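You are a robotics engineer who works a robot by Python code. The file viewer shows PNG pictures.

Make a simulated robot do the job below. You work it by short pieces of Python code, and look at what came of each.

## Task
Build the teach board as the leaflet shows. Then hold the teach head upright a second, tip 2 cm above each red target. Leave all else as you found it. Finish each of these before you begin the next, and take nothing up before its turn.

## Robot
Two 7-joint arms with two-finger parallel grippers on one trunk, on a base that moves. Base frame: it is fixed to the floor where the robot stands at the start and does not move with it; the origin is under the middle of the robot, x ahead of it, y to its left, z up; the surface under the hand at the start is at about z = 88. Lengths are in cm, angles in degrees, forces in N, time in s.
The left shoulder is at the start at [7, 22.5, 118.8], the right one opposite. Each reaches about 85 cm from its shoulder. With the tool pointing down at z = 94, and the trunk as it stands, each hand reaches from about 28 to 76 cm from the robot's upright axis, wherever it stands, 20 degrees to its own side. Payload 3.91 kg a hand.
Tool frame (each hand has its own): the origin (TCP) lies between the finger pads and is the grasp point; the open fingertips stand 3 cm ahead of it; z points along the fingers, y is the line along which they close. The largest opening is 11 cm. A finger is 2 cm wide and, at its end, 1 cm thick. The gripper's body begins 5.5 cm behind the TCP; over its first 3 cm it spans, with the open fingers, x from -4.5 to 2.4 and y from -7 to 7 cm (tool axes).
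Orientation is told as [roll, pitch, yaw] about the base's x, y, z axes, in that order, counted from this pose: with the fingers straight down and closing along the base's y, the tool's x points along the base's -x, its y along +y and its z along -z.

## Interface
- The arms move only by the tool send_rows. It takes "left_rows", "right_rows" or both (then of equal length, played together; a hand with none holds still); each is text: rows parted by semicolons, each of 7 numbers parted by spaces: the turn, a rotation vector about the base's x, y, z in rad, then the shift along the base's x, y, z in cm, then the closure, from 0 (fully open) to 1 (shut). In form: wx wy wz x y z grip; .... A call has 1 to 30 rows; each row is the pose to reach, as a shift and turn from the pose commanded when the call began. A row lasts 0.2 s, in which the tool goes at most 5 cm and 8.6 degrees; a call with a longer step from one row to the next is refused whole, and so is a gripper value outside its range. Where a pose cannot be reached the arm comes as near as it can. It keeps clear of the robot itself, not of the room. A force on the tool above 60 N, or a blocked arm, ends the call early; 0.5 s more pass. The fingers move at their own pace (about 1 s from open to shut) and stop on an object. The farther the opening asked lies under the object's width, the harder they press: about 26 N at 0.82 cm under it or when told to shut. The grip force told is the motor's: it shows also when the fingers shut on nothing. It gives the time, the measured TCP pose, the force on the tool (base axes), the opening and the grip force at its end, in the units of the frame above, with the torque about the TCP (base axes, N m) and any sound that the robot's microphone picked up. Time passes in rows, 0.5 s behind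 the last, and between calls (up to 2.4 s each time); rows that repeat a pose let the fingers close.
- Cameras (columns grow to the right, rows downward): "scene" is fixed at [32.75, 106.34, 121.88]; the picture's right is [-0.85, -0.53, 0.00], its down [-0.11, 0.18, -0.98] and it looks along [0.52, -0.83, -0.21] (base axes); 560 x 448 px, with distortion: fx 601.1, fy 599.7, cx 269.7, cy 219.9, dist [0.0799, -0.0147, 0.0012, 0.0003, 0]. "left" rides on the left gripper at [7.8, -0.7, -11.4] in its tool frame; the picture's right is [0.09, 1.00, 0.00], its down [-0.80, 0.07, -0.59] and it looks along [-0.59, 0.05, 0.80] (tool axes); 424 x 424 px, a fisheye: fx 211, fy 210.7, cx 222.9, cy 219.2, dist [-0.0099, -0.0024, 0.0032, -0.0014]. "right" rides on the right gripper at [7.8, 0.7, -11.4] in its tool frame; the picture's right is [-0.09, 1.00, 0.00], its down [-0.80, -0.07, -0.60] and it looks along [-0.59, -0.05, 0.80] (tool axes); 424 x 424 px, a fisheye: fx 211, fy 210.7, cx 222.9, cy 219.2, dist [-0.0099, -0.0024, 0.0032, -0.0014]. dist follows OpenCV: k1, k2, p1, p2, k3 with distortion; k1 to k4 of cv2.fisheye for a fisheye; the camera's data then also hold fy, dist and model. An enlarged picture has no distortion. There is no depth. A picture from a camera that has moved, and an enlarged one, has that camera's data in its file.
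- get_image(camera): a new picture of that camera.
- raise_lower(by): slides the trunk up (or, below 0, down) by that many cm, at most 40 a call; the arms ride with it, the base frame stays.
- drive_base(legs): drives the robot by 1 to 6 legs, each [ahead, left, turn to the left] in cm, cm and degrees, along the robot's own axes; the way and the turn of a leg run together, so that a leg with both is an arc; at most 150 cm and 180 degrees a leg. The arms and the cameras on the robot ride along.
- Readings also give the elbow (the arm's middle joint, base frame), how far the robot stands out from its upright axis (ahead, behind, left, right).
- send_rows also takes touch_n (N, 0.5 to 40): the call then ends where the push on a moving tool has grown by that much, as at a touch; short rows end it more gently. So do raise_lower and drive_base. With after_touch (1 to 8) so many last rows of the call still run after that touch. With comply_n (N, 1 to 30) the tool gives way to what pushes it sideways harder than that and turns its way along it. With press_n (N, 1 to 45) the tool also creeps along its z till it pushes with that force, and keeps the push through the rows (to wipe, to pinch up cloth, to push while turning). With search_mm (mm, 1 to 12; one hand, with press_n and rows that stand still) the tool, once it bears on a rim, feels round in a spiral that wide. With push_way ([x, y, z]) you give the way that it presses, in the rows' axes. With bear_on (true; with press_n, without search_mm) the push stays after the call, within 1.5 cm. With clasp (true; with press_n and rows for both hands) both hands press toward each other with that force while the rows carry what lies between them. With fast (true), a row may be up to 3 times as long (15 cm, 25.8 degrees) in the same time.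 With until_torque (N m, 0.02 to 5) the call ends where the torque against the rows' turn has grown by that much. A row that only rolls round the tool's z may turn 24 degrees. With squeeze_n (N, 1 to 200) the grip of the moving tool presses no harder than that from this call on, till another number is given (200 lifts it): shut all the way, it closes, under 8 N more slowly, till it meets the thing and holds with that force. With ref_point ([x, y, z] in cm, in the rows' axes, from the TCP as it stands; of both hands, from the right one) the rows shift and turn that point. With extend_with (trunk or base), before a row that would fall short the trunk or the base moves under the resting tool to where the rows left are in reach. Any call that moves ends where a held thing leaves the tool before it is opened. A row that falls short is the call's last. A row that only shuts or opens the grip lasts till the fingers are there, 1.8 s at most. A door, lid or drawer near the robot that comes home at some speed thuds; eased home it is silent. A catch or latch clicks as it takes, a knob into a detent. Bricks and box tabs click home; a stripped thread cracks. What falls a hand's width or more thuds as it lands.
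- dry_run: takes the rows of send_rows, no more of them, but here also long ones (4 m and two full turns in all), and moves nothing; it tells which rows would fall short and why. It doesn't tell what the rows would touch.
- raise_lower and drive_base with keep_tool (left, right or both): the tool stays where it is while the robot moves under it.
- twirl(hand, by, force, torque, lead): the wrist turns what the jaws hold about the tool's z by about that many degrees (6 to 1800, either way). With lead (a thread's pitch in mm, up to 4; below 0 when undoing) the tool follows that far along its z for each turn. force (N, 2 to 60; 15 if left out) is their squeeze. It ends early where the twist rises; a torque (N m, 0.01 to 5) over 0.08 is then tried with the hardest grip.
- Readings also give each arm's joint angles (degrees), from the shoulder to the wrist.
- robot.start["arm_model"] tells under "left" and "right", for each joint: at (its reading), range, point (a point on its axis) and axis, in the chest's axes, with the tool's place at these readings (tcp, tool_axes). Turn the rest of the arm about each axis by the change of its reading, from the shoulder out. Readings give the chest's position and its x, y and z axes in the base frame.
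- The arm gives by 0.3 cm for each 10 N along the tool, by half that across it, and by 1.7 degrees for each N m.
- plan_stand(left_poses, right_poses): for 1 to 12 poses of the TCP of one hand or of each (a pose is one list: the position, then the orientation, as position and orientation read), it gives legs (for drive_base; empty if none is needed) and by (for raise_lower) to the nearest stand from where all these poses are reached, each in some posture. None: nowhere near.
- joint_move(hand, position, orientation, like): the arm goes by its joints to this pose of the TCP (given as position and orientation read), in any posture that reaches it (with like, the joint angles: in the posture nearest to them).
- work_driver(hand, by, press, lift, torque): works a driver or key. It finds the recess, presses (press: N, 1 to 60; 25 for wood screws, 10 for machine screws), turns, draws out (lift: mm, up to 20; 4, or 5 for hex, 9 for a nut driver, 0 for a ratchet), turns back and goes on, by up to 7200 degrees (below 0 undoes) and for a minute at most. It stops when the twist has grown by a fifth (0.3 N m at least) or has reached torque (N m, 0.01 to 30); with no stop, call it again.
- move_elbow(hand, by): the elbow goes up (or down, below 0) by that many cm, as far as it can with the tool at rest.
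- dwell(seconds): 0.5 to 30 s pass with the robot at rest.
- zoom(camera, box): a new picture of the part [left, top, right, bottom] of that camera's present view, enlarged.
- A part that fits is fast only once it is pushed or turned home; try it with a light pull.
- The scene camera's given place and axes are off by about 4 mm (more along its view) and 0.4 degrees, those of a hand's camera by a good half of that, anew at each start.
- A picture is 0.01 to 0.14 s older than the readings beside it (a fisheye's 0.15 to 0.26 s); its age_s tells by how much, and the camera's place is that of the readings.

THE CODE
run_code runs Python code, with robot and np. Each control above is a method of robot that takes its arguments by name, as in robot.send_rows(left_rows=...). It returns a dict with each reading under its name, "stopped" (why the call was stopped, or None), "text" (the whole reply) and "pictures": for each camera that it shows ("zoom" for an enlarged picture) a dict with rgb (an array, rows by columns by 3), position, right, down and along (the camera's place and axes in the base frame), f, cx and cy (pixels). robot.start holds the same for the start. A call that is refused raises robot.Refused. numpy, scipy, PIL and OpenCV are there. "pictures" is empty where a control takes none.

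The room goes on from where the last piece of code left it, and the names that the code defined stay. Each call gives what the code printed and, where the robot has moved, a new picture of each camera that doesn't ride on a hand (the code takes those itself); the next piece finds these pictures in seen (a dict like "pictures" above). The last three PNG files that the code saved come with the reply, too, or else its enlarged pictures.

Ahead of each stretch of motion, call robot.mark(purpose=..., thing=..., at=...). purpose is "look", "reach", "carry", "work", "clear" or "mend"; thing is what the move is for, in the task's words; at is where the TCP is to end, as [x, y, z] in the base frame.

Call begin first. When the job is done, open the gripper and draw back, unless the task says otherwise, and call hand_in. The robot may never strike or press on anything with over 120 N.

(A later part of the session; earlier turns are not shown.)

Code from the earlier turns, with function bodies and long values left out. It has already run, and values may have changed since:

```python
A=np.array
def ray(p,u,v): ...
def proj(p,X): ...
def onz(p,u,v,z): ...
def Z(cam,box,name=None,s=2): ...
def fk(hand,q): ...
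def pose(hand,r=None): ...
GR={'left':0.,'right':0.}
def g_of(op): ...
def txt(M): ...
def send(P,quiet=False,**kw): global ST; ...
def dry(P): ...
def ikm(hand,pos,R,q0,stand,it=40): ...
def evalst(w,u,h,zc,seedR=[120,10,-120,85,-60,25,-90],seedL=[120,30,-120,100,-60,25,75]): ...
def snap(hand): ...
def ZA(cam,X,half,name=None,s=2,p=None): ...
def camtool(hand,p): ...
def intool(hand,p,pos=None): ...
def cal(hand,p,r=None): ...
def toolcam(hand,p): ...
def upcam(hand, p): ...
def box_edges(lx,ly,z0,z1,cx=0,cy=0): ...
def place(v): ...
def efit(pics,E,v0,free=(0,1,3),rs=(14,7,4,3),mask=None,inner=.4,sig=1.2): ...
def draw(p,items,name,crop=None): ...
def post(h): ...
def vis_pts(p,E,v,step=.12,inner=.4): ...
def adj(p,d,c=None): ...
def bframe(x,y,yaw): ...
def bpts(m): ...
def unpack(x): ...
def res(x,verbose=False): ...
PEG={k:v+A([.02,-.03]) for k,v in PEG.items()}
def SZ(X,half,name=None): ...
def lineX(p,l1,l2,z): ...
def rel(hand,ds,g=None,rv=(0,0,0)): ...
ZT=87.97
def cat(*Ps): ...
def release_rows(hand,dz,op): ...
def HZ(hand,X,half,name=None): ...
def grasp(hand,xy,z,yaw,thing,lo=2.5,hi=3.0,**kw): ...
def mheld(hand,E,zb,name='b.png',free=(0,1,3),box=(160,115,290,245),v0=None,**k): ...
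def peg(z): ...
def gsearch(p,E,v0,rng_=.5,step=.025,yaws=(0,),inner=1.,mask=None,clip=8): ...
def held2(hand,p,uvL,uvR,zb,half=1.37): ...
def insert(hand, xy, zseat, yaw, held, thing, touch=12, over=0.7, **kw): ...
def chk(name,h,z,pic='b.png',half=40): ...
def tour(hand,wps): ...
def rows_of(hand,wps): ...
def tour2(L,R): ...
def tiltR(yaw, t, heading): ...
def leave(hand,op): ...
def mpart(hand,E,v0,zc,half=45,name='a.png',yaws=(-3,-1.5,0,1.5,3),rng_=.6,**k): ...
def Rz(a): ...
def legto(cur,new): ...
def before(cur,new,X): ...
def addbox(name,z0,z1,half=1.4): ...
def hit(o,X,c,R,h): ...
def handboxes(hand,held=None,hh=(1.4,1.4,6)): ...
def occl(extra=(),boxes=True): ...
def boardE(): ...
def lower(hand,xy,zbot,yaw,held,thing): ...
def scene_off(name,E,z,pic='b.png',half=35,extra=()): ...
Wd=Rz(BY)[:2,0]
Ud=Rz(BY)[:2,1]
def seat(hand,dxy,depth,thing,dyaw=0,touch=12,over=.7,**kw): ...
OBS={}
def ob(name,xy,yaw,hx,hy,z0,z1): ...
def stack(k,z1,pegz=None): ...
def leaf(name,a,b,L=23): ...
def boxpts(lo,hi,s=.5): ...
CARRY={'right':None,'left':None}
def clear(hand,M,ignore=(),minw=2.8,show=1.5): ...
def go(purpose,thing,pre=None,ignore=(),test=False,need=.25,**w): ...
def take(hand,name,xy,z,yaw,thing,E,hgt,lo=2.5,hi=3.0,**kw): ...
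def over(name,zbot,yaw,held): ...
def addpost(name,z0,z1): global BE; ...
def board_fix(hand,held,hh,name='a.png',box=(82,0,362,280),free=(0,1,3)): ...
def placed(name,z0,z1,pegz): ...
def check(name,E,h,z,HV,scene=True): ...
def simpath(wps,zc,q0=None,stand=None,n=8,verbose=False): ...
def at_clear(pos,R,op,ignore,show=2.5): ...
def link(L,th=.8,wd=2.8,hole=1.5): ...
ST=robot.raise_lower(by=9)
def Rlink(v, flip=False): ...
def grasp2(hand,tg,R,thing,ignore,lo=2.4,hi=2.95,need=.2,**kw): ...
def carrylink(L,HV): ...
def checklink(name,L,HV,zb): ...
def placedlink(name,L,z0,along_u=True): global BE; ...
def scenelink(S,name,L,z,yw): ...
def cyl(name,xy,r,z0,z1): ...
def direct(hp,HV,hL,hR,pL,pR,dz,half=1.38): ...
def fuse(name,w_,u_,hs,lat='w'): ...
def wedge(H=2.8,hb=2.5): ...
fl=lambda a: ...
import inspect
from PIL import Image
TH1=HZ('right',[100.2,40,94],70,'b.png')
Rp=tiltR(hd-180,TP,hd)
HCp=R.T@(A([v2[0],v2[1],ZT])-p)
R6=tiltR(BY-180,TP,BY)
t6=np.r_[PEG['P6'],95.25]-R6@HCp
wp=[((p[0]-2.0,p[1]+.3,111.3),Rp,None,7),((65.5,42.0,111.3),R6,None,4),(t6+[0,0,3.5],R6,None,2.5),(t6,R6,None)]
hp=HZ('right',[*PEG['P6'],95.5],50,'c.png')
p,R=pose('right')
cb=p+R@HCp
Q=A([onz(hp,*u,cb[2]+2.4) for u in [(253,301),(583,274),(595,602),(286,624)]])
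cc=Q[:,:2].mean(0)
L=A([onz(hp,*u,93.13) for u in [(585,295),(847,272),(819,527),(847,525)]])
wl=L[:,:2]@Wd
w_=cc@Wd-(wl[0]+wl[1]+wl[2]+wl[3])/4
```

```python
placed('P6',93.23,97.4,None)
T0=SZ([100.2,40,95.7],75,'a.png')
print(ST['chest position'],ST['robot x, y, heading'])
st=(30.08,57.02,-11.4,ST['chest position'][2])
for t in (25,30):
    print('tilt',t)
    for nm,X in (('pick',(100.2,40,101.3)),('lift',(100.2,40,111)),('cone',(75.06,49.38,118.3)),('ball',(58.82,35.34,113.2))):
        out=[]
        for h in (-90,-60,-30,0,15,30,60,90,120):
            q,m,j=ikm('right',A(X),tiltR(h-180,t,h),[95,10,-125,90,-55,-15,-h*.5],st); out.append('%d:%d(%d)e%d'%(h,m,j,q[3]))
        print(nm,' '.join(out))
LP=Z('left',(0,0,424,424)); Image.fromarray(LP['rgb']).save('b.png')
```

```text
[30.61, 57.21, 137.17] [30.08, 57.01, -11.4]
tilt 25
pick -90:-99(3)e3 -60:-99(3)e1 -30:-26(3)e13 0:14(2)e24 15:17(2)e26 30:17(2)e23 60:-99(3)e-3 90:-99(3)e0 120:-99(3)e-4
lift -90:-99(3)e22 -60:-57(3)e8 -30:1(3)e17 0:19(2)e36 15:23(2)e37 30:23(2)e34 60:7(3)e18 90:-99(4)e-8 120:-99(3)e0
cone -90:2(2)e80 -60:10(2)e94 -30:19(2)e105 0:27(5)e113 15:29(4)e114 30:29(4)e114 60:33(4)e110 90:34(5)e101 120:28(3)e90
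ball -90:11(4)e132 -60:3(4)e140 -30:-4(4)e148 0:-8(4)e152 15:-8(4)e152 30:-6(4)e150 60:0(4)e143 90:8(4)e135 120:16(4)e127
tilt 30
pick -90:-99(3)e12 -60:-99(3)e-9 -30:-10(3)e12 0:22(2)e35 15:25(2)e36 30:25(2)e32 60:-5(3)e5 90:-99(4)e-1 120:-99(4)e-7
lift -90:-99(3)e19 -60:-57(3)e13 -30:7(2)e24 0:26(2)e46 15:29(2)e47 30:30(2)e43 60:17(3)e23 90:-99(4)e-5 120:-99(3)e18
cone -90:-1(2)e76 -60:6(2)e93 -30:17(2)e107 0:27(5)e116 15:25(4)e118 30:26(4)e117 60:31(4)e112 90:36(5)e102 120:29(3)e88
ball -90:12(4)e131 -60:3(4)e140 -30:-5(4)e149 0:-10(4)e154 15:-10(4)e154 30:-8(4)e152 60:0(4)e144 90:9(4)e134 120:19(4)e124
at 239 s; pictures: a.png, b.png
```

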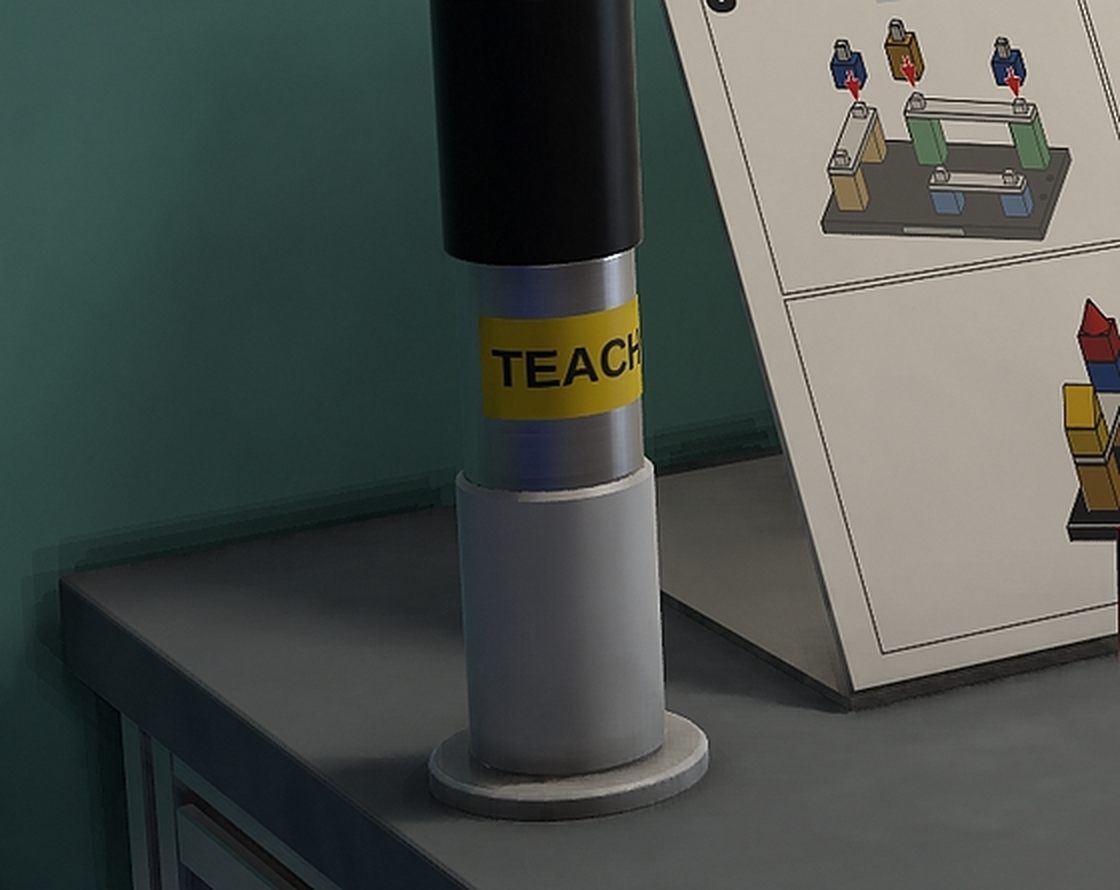

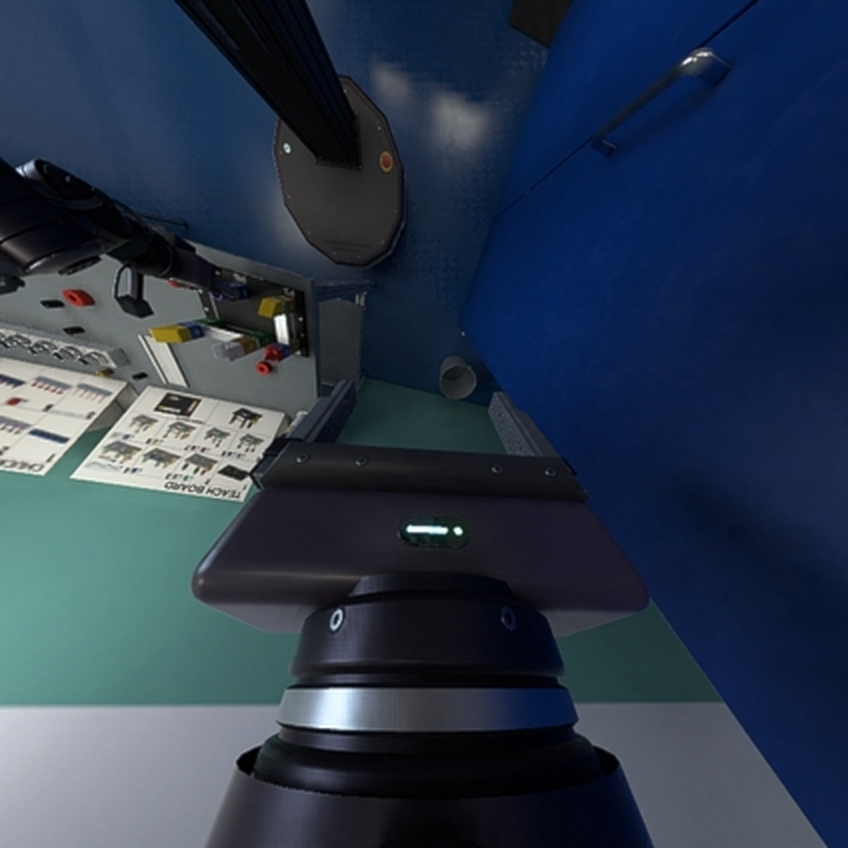

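```python
def circ(Q):
    Q=A(Q)[:,:2]; s=np.linalg.lstsq(np.c_[2*Q,np.ones(len(Q))],(Q**2).sum(1),rcond=None)[0]; r=np.sqrt(s[2]+s[:2]@s[:2]); return s[:2],r,np.std(np.linalg.norm(Q-s[:2],axis=1))
print(circ([onz(TH1,*u,ZT+.15) for u in [(783,555),(776,590),(756,611),(735,618),(710,613),(690,598),(678,575),(771,519),(757,506)]]))
T1=SZ([100.2,40,100],45,'a.png')
for u in [(568.5,772),(568.5,752)]: print(onz(T0,*u,ZT+.08),onz(T0,*u,ZT+.48))
def at_depth(S,u,xy):
    o,d=ray(S,*u); t=((A(xy)-o[:2])@d[:2])/(d[:2]@d[:2]); return o+d*t
for u in [(429,762),(708,745),(457,478),(653,462),(444,245),(643,238),(462,470),(644,458)]: print(u,at_depth(T0,u,(100.2,40)))
```

```text
(array([100.83,  39.61]), np.float64(3.0517114163740264), np.float64(0.013123453524307912))
[100.73  39.62  88.05] [99.92 40.41 88.45]
[101.65  38.69  88.05] [100.84  39.48  88.45]
(429, 762) [102.25  42.23  88.8 ]
(708, 745) [98.1  37.98 88.67]
(457, 478) [101.64  41.54  95.11]
(653, 462) [98.76 38.59 95.18]
(444, 245) [101.64  41.54 100.25]
(643, 238) [ 98.75  38.58 100.16]
(462, 470) [101.57  41.46  95.28]
(644, 458) [98.89 38.72 95.28]
at 239 s; pictures: a.png
```

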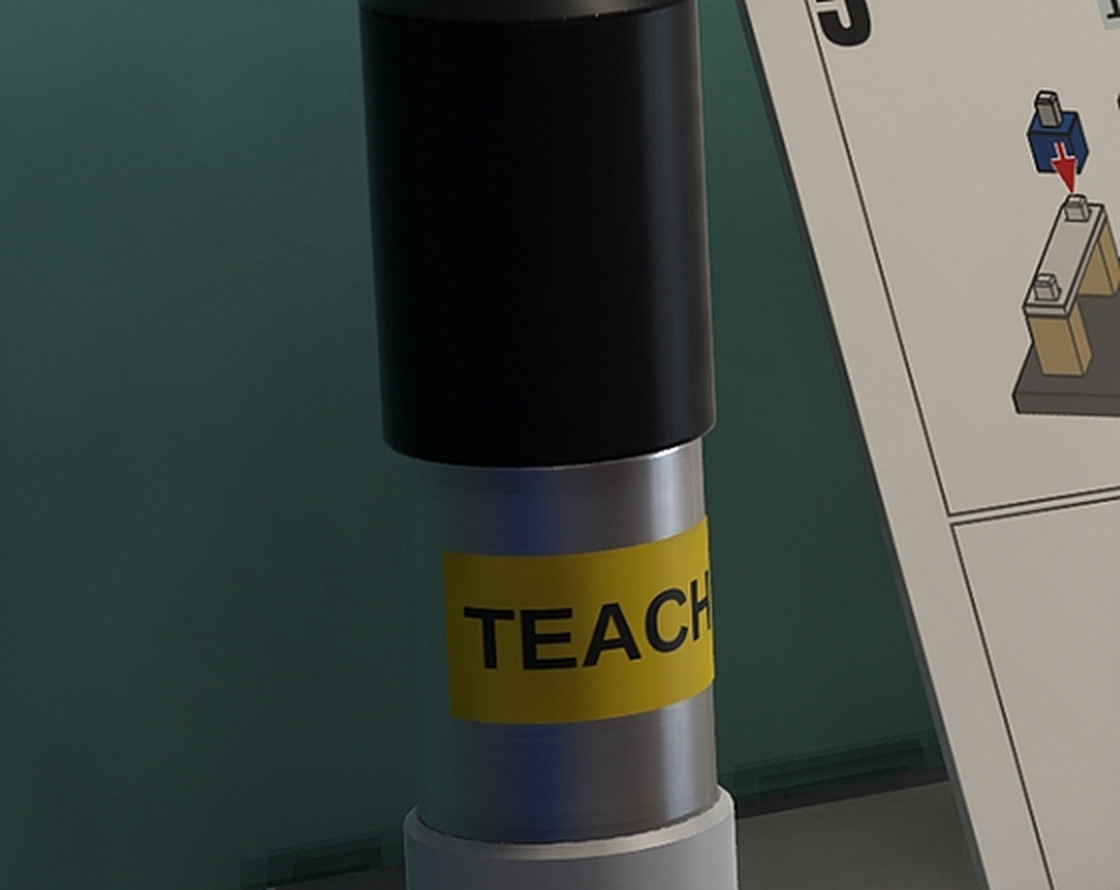

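```python
TX=A([100.75,39.6])
T2=SZ([*TX,97],70*1.2,'a.png')
T3=SZ([*TX,105],25,'b.png')
T4=SZ([*TX,95],20,'c.png')
```

```text
at 239 s; pictures: a.png, b.png, c.png
```

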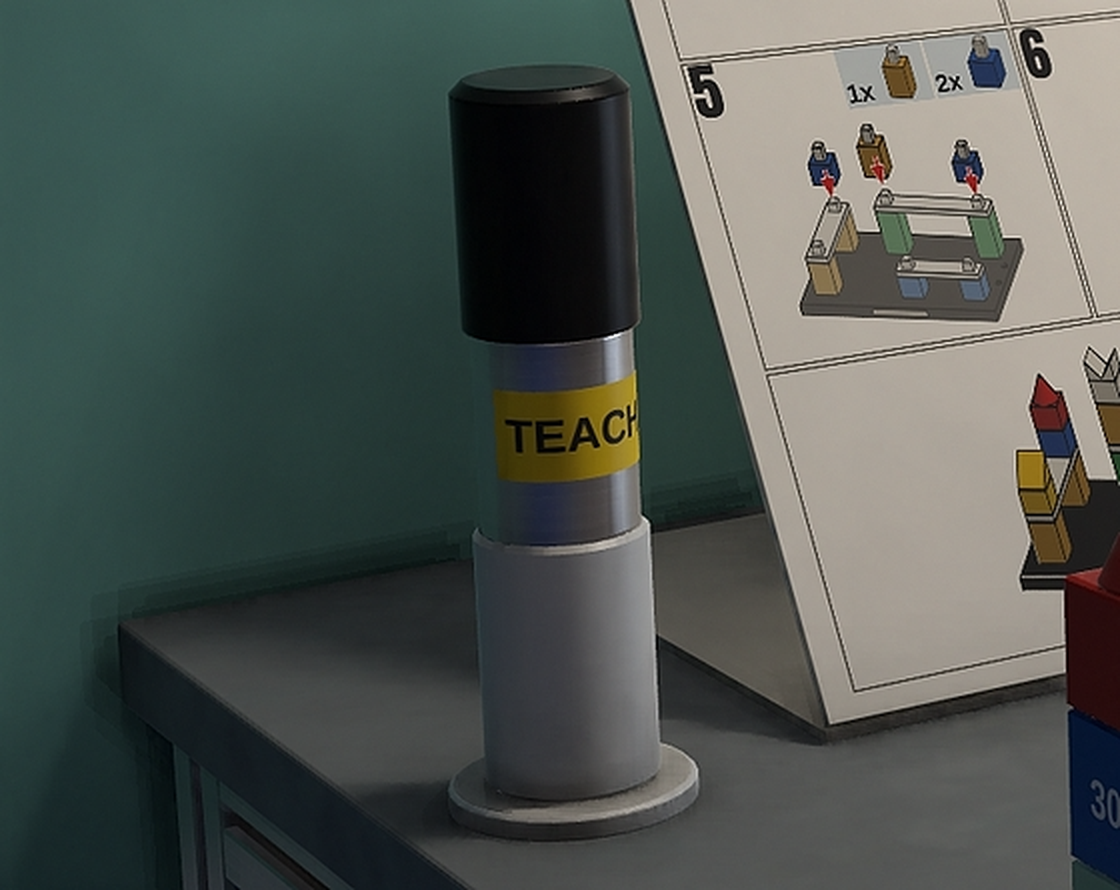

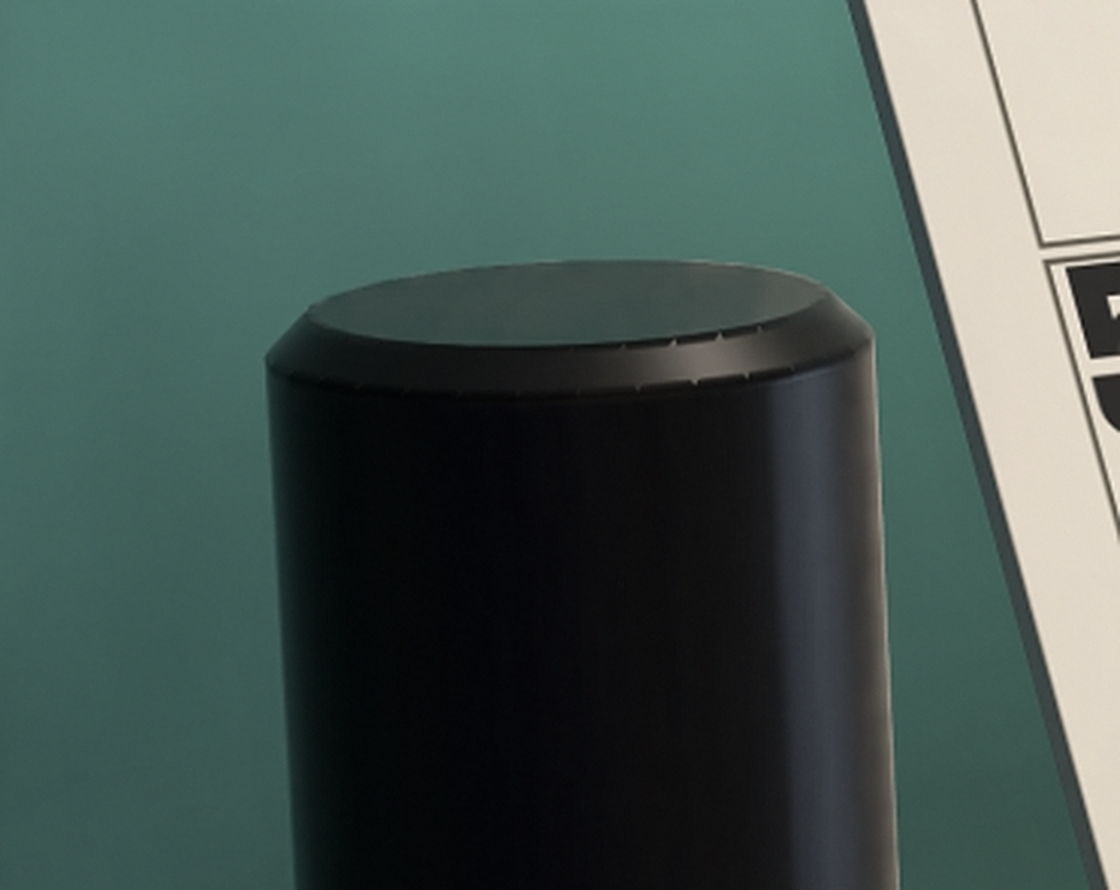

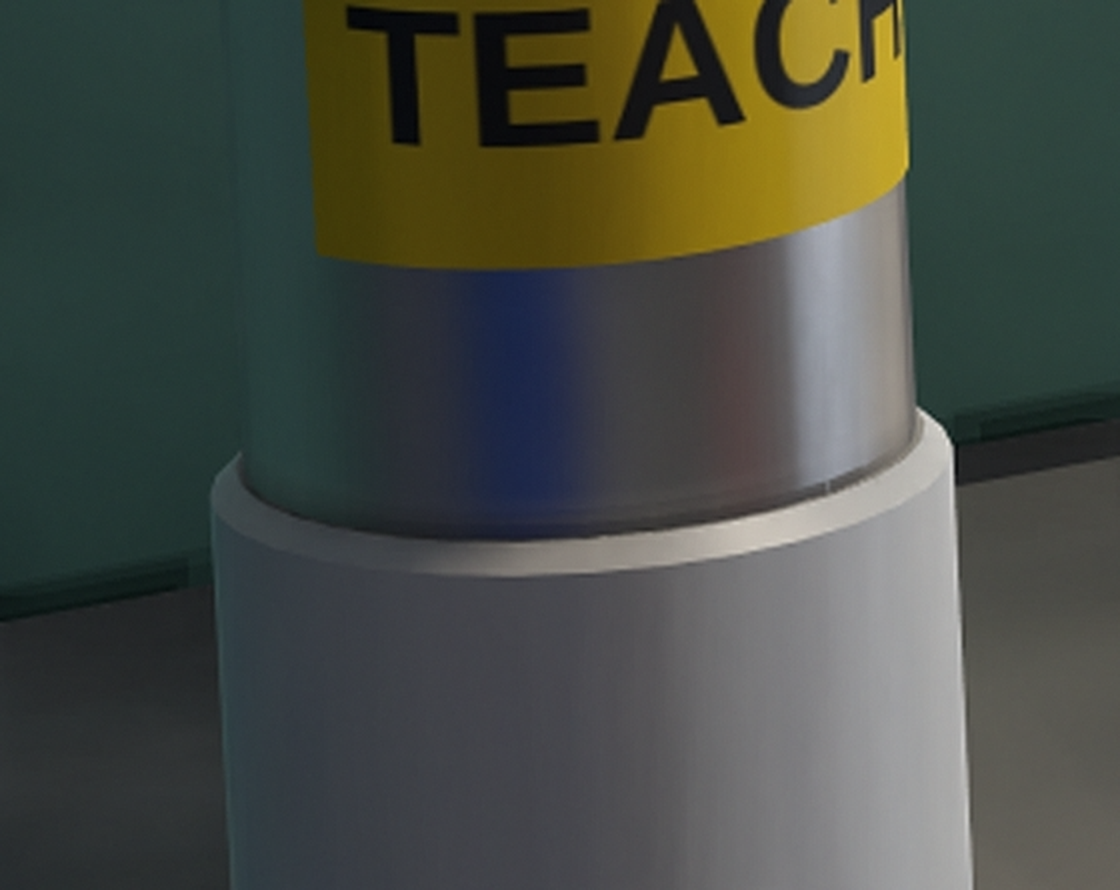

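```python
for S,us in ((T3,[(307,314),(829,291),(265,360),(875,338)]),(T4,[(210,500),(954,452),(243,470),(918,425)]),(T2,[(463,328),(640,320),(449,800),(699,781)])):
    Q=A([at_depth(S,u,TX) for u in us])
    for a in (0,2): print(Q[a:a+2].mean(0),'dia %.2f'%np.linalg.norm(Q[a,:2]-Q[a+1,:2]))
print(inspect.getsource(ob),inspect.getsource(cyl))
```

```text
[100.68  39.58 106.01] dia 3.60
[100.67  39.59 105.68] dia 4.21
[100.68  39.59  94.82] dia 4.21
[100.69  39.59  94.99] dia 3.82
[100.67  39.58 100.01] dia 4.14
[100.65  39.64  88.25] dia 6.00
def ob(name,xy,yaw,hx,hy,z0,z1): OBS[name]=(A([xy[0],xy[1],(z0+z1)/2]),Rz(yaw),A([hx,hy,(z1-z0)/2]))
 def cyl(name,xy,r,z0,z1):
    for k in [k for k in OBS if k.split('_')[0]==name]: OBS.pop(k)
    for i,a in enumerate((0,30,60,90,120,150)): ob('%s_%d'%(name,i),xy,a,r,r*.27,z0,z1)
at 239 s; pictures: none, as the robot has not moved
```

```python
TX=A([100.68,39.58]); OBS.pop('teach',None); cyl('teach',TX,2.1,95,106); cyl('tstand',TX,2.1,ZT,95)
TT=30; HH=12
def RH(h): return tiltR(h-180,TT,h)
fw=A([np.cos(np.radians(HH)),np.sin(np.radians(HH)),0])
tgt=np.r_[TX,103.3]-.3*fw; hov=tgt-RH(HH)[:,2]*8.5
p,R=pose('right'); g0=GR['right']
pre=leave('right',4.5)
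wp=[(p+[-.6,.2,6],R,None,3),((66,42,111.5),R,None,5),((88,38.5,112.0),RH(HH-4),g_of(7.),5),(hov,RH(HH),g_of(7.))]
P=go('reach','teach head',pre=pre,right=wp,ignore=('P6_peg',),test=True)
GR['right']=g0
print(hov,at_clear(tgt,RH(HH),7,('tstand',),6))
tour('right',[((66,42,111.5),R),(hov,RH(HH)),(tgt,RH(HH)),(tgt+[0,0,9],RH(HH)),((75,49.4,119),RH(45)),((66,44,119),RH(85)),((58.8,35.3,114),RH(110))])
```

```text
clearance: {'L56': (0.72, 1.0), 'P6': (0.82, 1.0)}
15 rows every row is in reach
[ 96.23  38.63 110.66] {'leaflet': 4.3, 'teach_0': 2.26, 'teach_1': 2.26, 'teach_2': 1.56, 'teach_3': 1.33, 'teach_4': 1.33, 'teach_5': 1.67}
every row is in reach
at 239 s; pictures: scene
```

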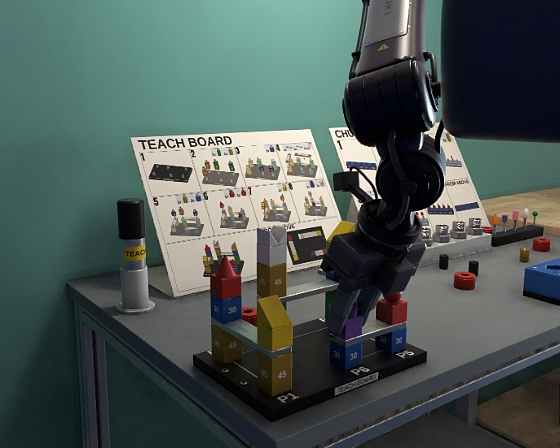

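```python
pre=leave('right',4.5)
go('reach','teach head',pre=pre,right=wp,ignore=('P6_peg',))
TH2=HZ('right',[*TX,104],55,'c.png')
SF=SZ([67,42.5,96.5],125,'a.png')
r=robot.zoom(camera='scene',box=[135,130,345,298]); Image.fromarray(r['pictures']['zoom']['rgb']).resize((1120,896),Image.LANCZOS).save('b.png')
```

```text
clearance: {'L56': (0.72, 1.0), 'P6': (0.82, 1.0)}
right p [96.29, 38.6, 110.47] o [0.0, 30.1, -167.9] F [0.8, 0.9, 0.6] T [-0.01, -0.02, 0.01] gap 7.0 gf 0.2 q [105.7, 14.0, -126.0, 71.2, -39.2, 5.4, -48.8]
t 242.6 stopped None ["right joints allow a turn about the tool's z of: [360.0, -140.0]"]
at 243 s; pictures: scene, c.png, a.png, b.png
```

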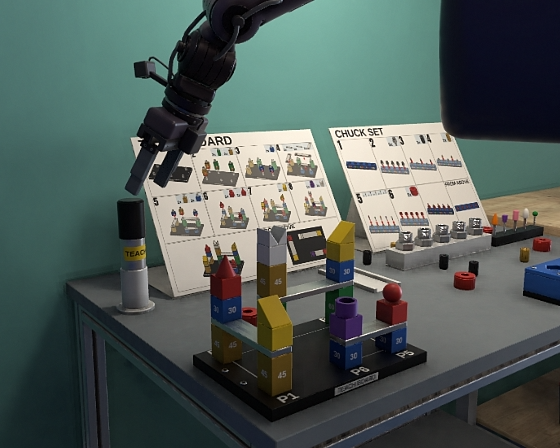

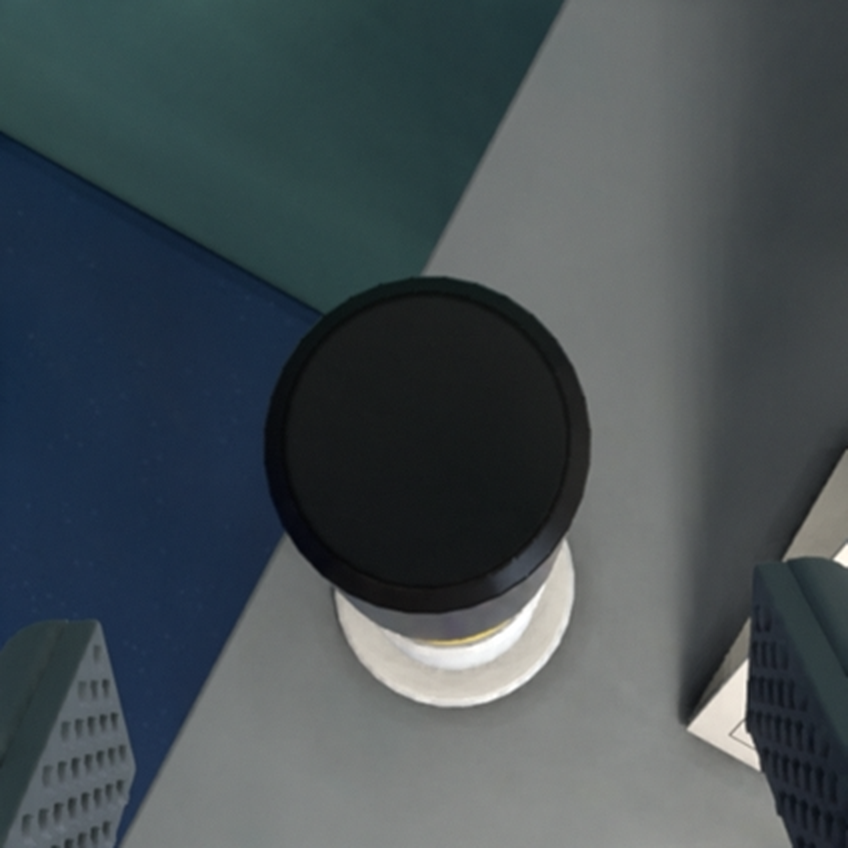

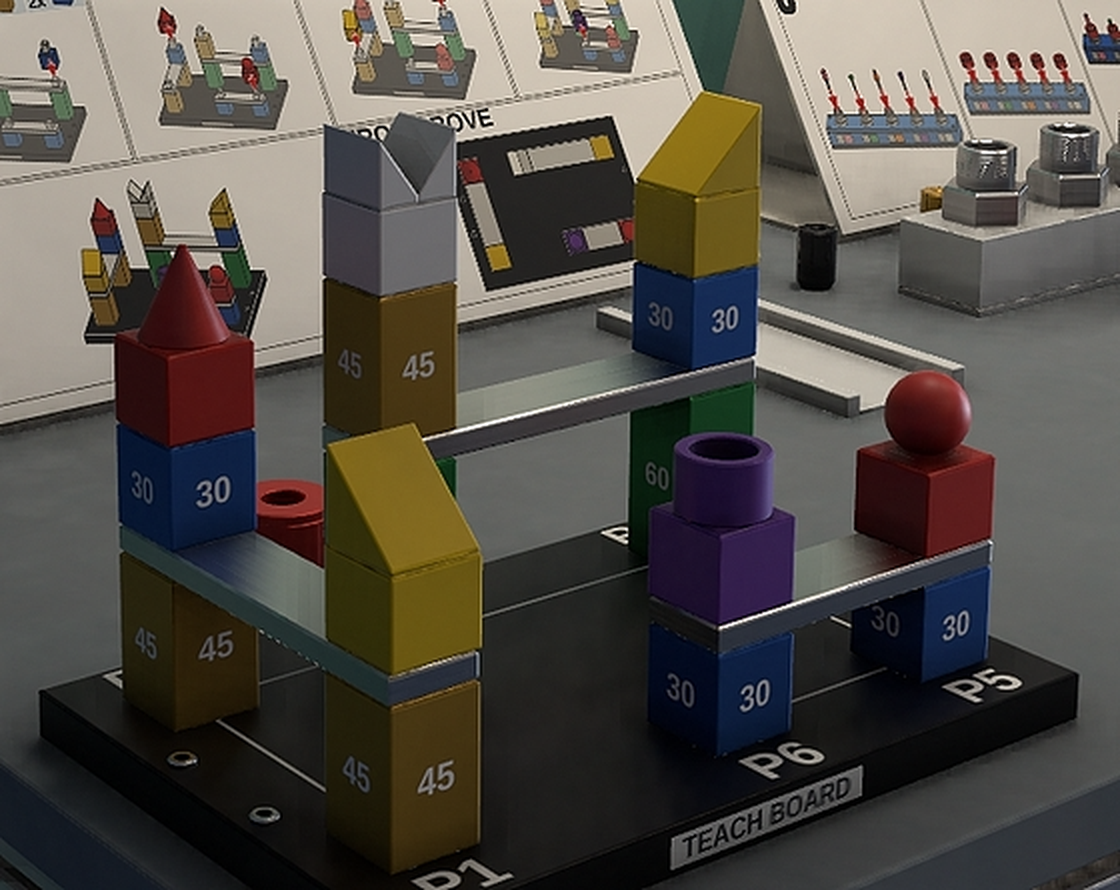

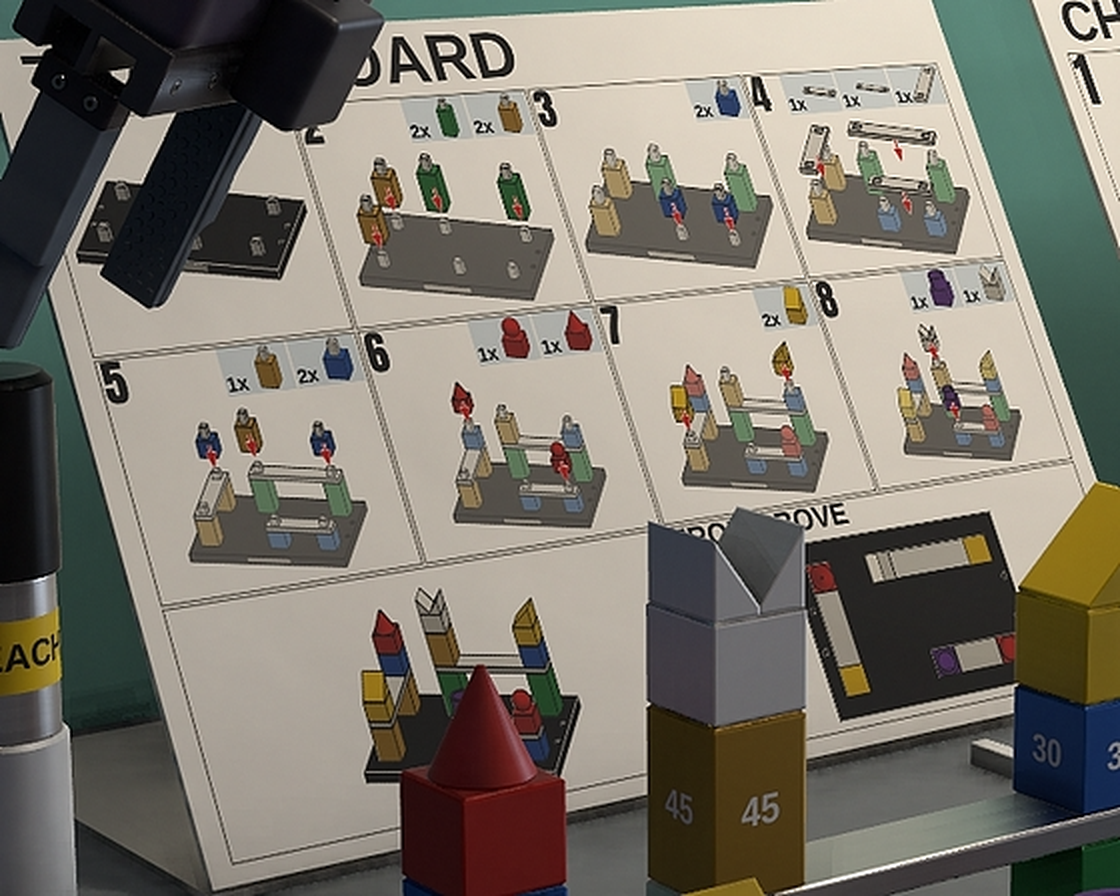

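```python
from scipy.ndimage import map_coordinates, gaussian_filter
def fitcirc(S,c,r,z,a0=0,a1=360,sr=.25,sign=0,n=72):
    G=gaussian_filter(S['rgb'].astype(float).mean(2),1.); Q=[]
    for a in np.radians(np.linspace(a0,a1,n,endpoint=False)):
        rs=np.linspace(r-sr,r+sr,61); X=np.c_[c[0]+rs*np.cos(a),c[1]+rs*np.sin(a),np.full(61,z)]
        U=A([proj(S,x) for x in X]).reshape(-1,2); g=np.gradient(map_coordinates(G,[U[:,1],U[:,0]],order=1))
        g=np.abs(g) if sign==0 else sign*g; k=g.argmax()
        if 2<k<58 and g[k]>.3: Q.append(X[k])
    Q=A(Q)
    for _ in range(3):
        cc,rr,s=circ(Q); e=np.abs(np.linalg.norm(Q[:,:2]-cc,axis=1)-rr); Q=Q[e<max(2*s,.01)]
    return circ(Q)+(len(Q),)
print(circ([onz(TH2,*u,105.7) for u in [(264,445),(591,440),(428,275),(428,612),(312,328),(543,322)]]))
print(fitcirc(TH2,TX,2.1,105.7,-120,140,sign=1))
print(circ([onz(TH2,*u,ZT+.45) for u in [(335,595),(350,650),(400,695),(452,707),(510,690),(555,648),(574,590),(566,540)]]))
Z2=robot.zoom(camera='scene',box=[195,235,255,283]); Image.fromarray(Z2['pictures']['zoom']['rgb']).save('b.png')
SB=SZ([*PEG['P5'],98.5],30,'a.png'); SC=SZ([*PEG['P2'],103],30,'c.png')
```

```text
(array([100.72,  39.42]), np.float64(2.07612793542285), np.float64(0.0077281950474219875))
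(array([100.7 ,  39.43]), np.float64(2.07675157409548), np.float64(0.005481772940427264), 67)
(array([100.82,  39.42]), np.float64(3.0031022939789), np.float64(0.023549758600813684))
at 243 s; pictures: b.png, a.png, c.png
```

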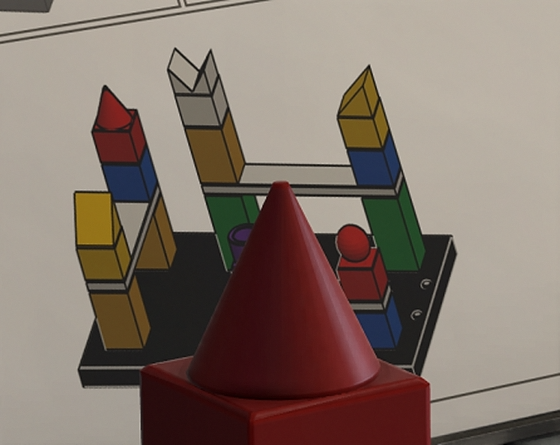

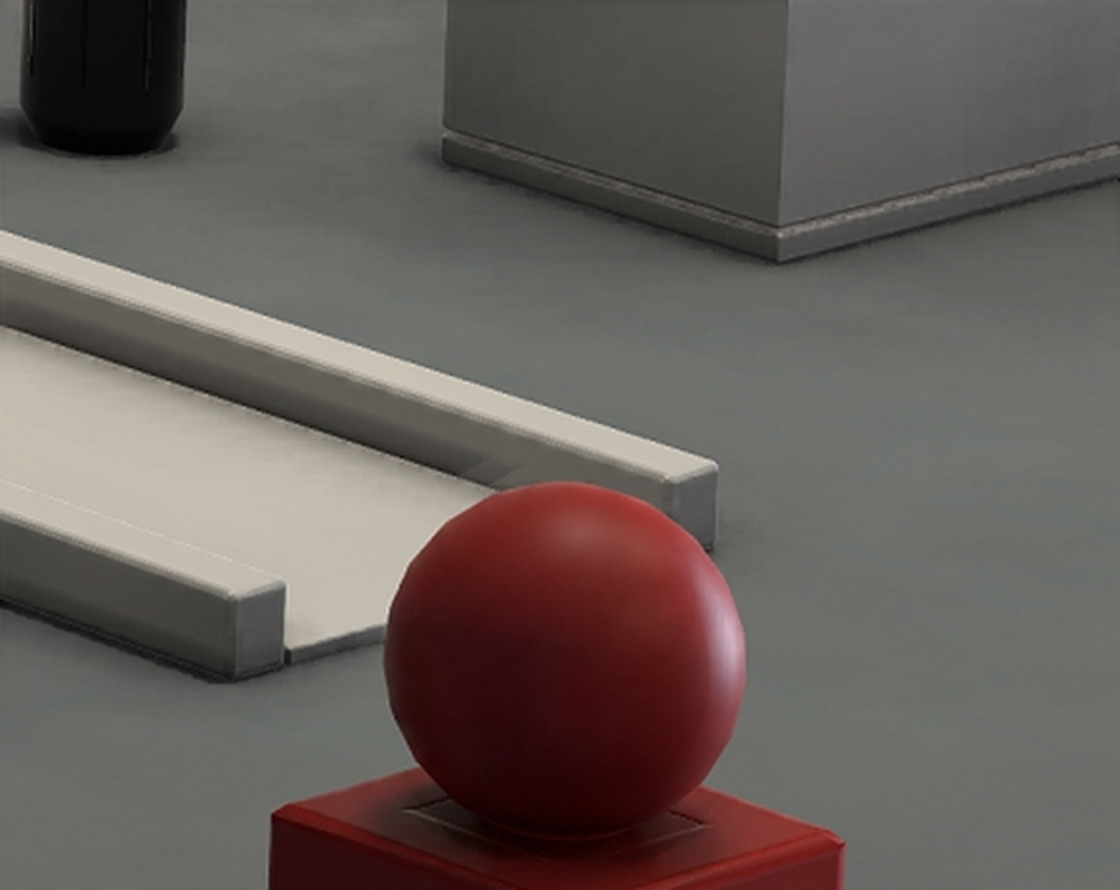

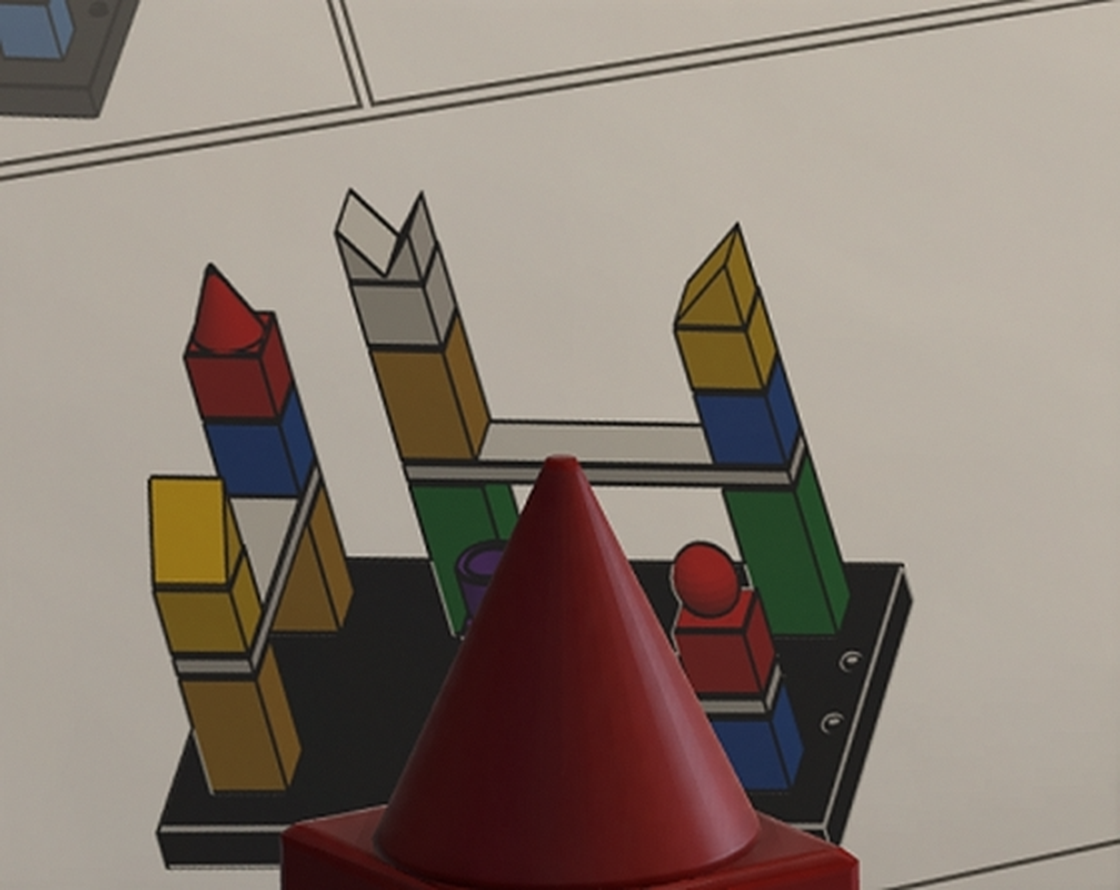

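```python
TXh=A([100.75,39.43])
tgt=np.r_[TXh,103.3]-.3*fw
F0=A(ST['right_force'])
grasp2('right',tgt,RH(HH),'teach head',('tstand','table'),lo=3.8,hi=4.4)
PICK=pose('right')
TH3=HZ('right',[*TXh,104],75,'c.png')
T5=SZ([*TX,97],84,'a.png')
```

```text
clearance: {'teach_3': (1.17, 6.0), 'teach_4': (1.17, 6.0), 'teach_2': (1.4, 6.0)}
right p [100.28, 39.39, 103.34] o [-0.2, 30.0, -167.8] F [0.0, 0.4, 1.5] T [0.03, -0.07, 0.01] gap 4.12 gf 25.9 q [92.8, 4.8, -126.4, 50.2, -35.3, 8.6, -54.8]
t 246.2 stopped None ["right joints allow a turn about the tool's z of: [360.0, -130.0]"]
at 246 s; pictures: scene, c.png, a.png
```

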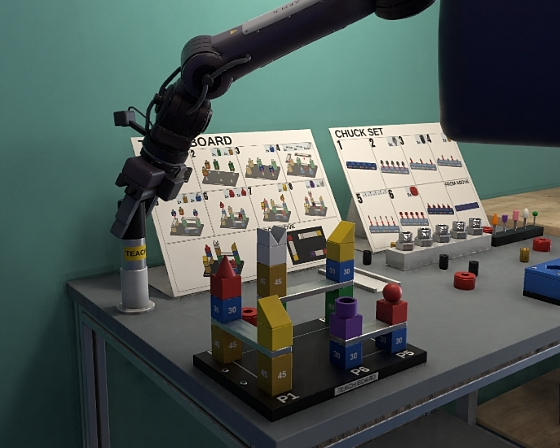

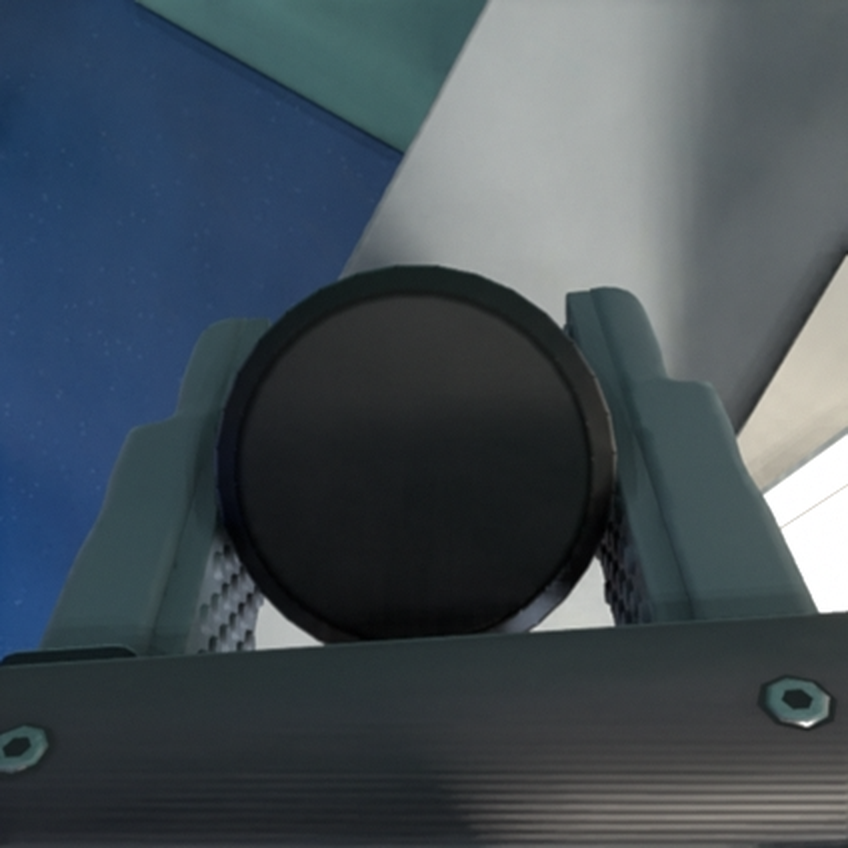

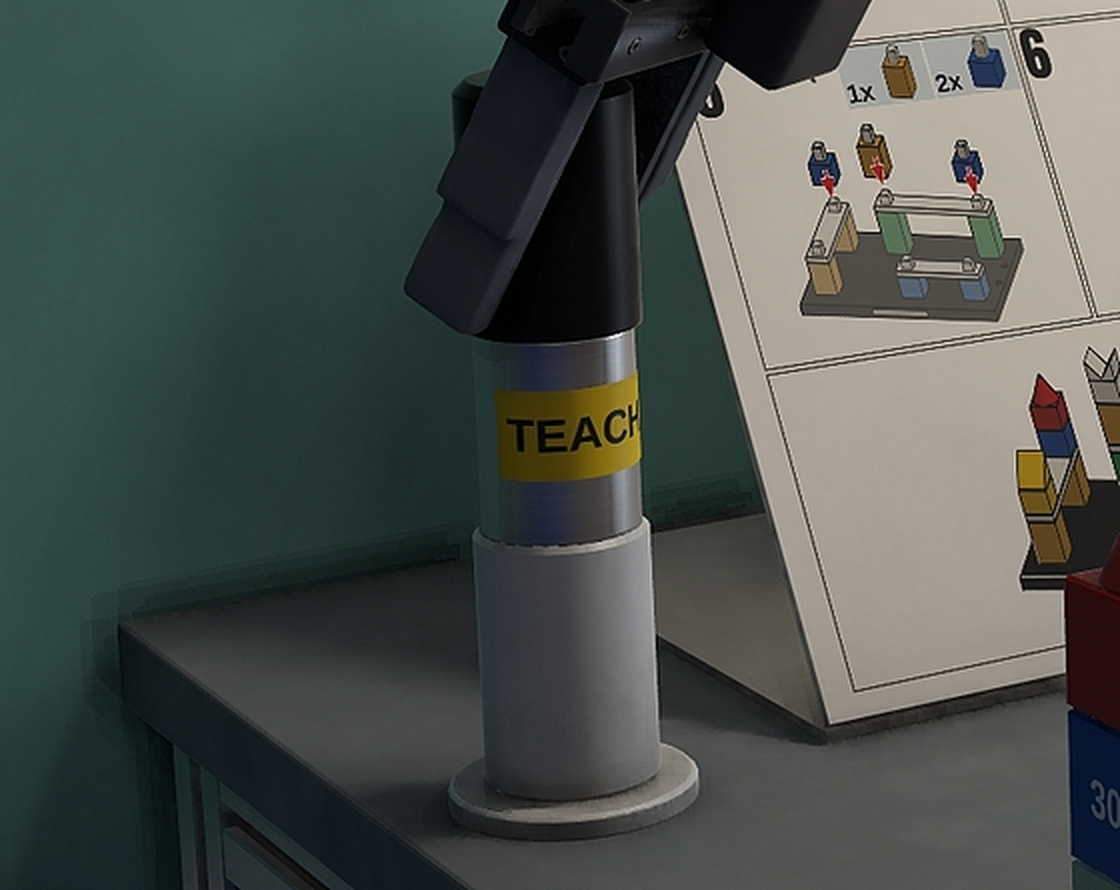

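```python
print(fitcirc(TH3,TXh,2.1,105.6,-110,110,sign=1))
p,R=pose('right'); CARRY['right']=None
for k in [k for k in OBS if k.startswith('teach_')]: OBS.pop(k)
zs=[.3,1.0,2.2,3.6,5.0,6.4,7.6,8.5,9.0]
P=rel('right',[(0,0,z) for z in zs])
print(robot.dry_run(right_rows=txt(P['right']))['text'])
robot.mark(purpose='carry',thing='teach head',at=[float(p[0]),float(p[1]),float(p[2]+9)])
r=send(P)
T6=SZ([*TX,100],95,'a.png')
T7=SZ([*TX,98],35,'b.png')
```

```text
(array([100.55,  39.45]), np.float64(2.0924039221954485), np.float64(0.005999338935864289), 64)
every row is in reach
right p [100.19, 39.33, 112.59] o [-0.2, 30.1, -167.9] F [0.1, 0.1, -2.0] T [0.0, 0.04, 0.02] gap 4.12 gf 26.0 q [103.0, 7.8, -122.8, 56.8, -43.0, 11.5, -53.9]
t 248.5 stopped None ["right joints allow a turn about the tool's z of: [360.0, -130.0]"]
at 248 s; pictures: scene, a.png, b.png
```

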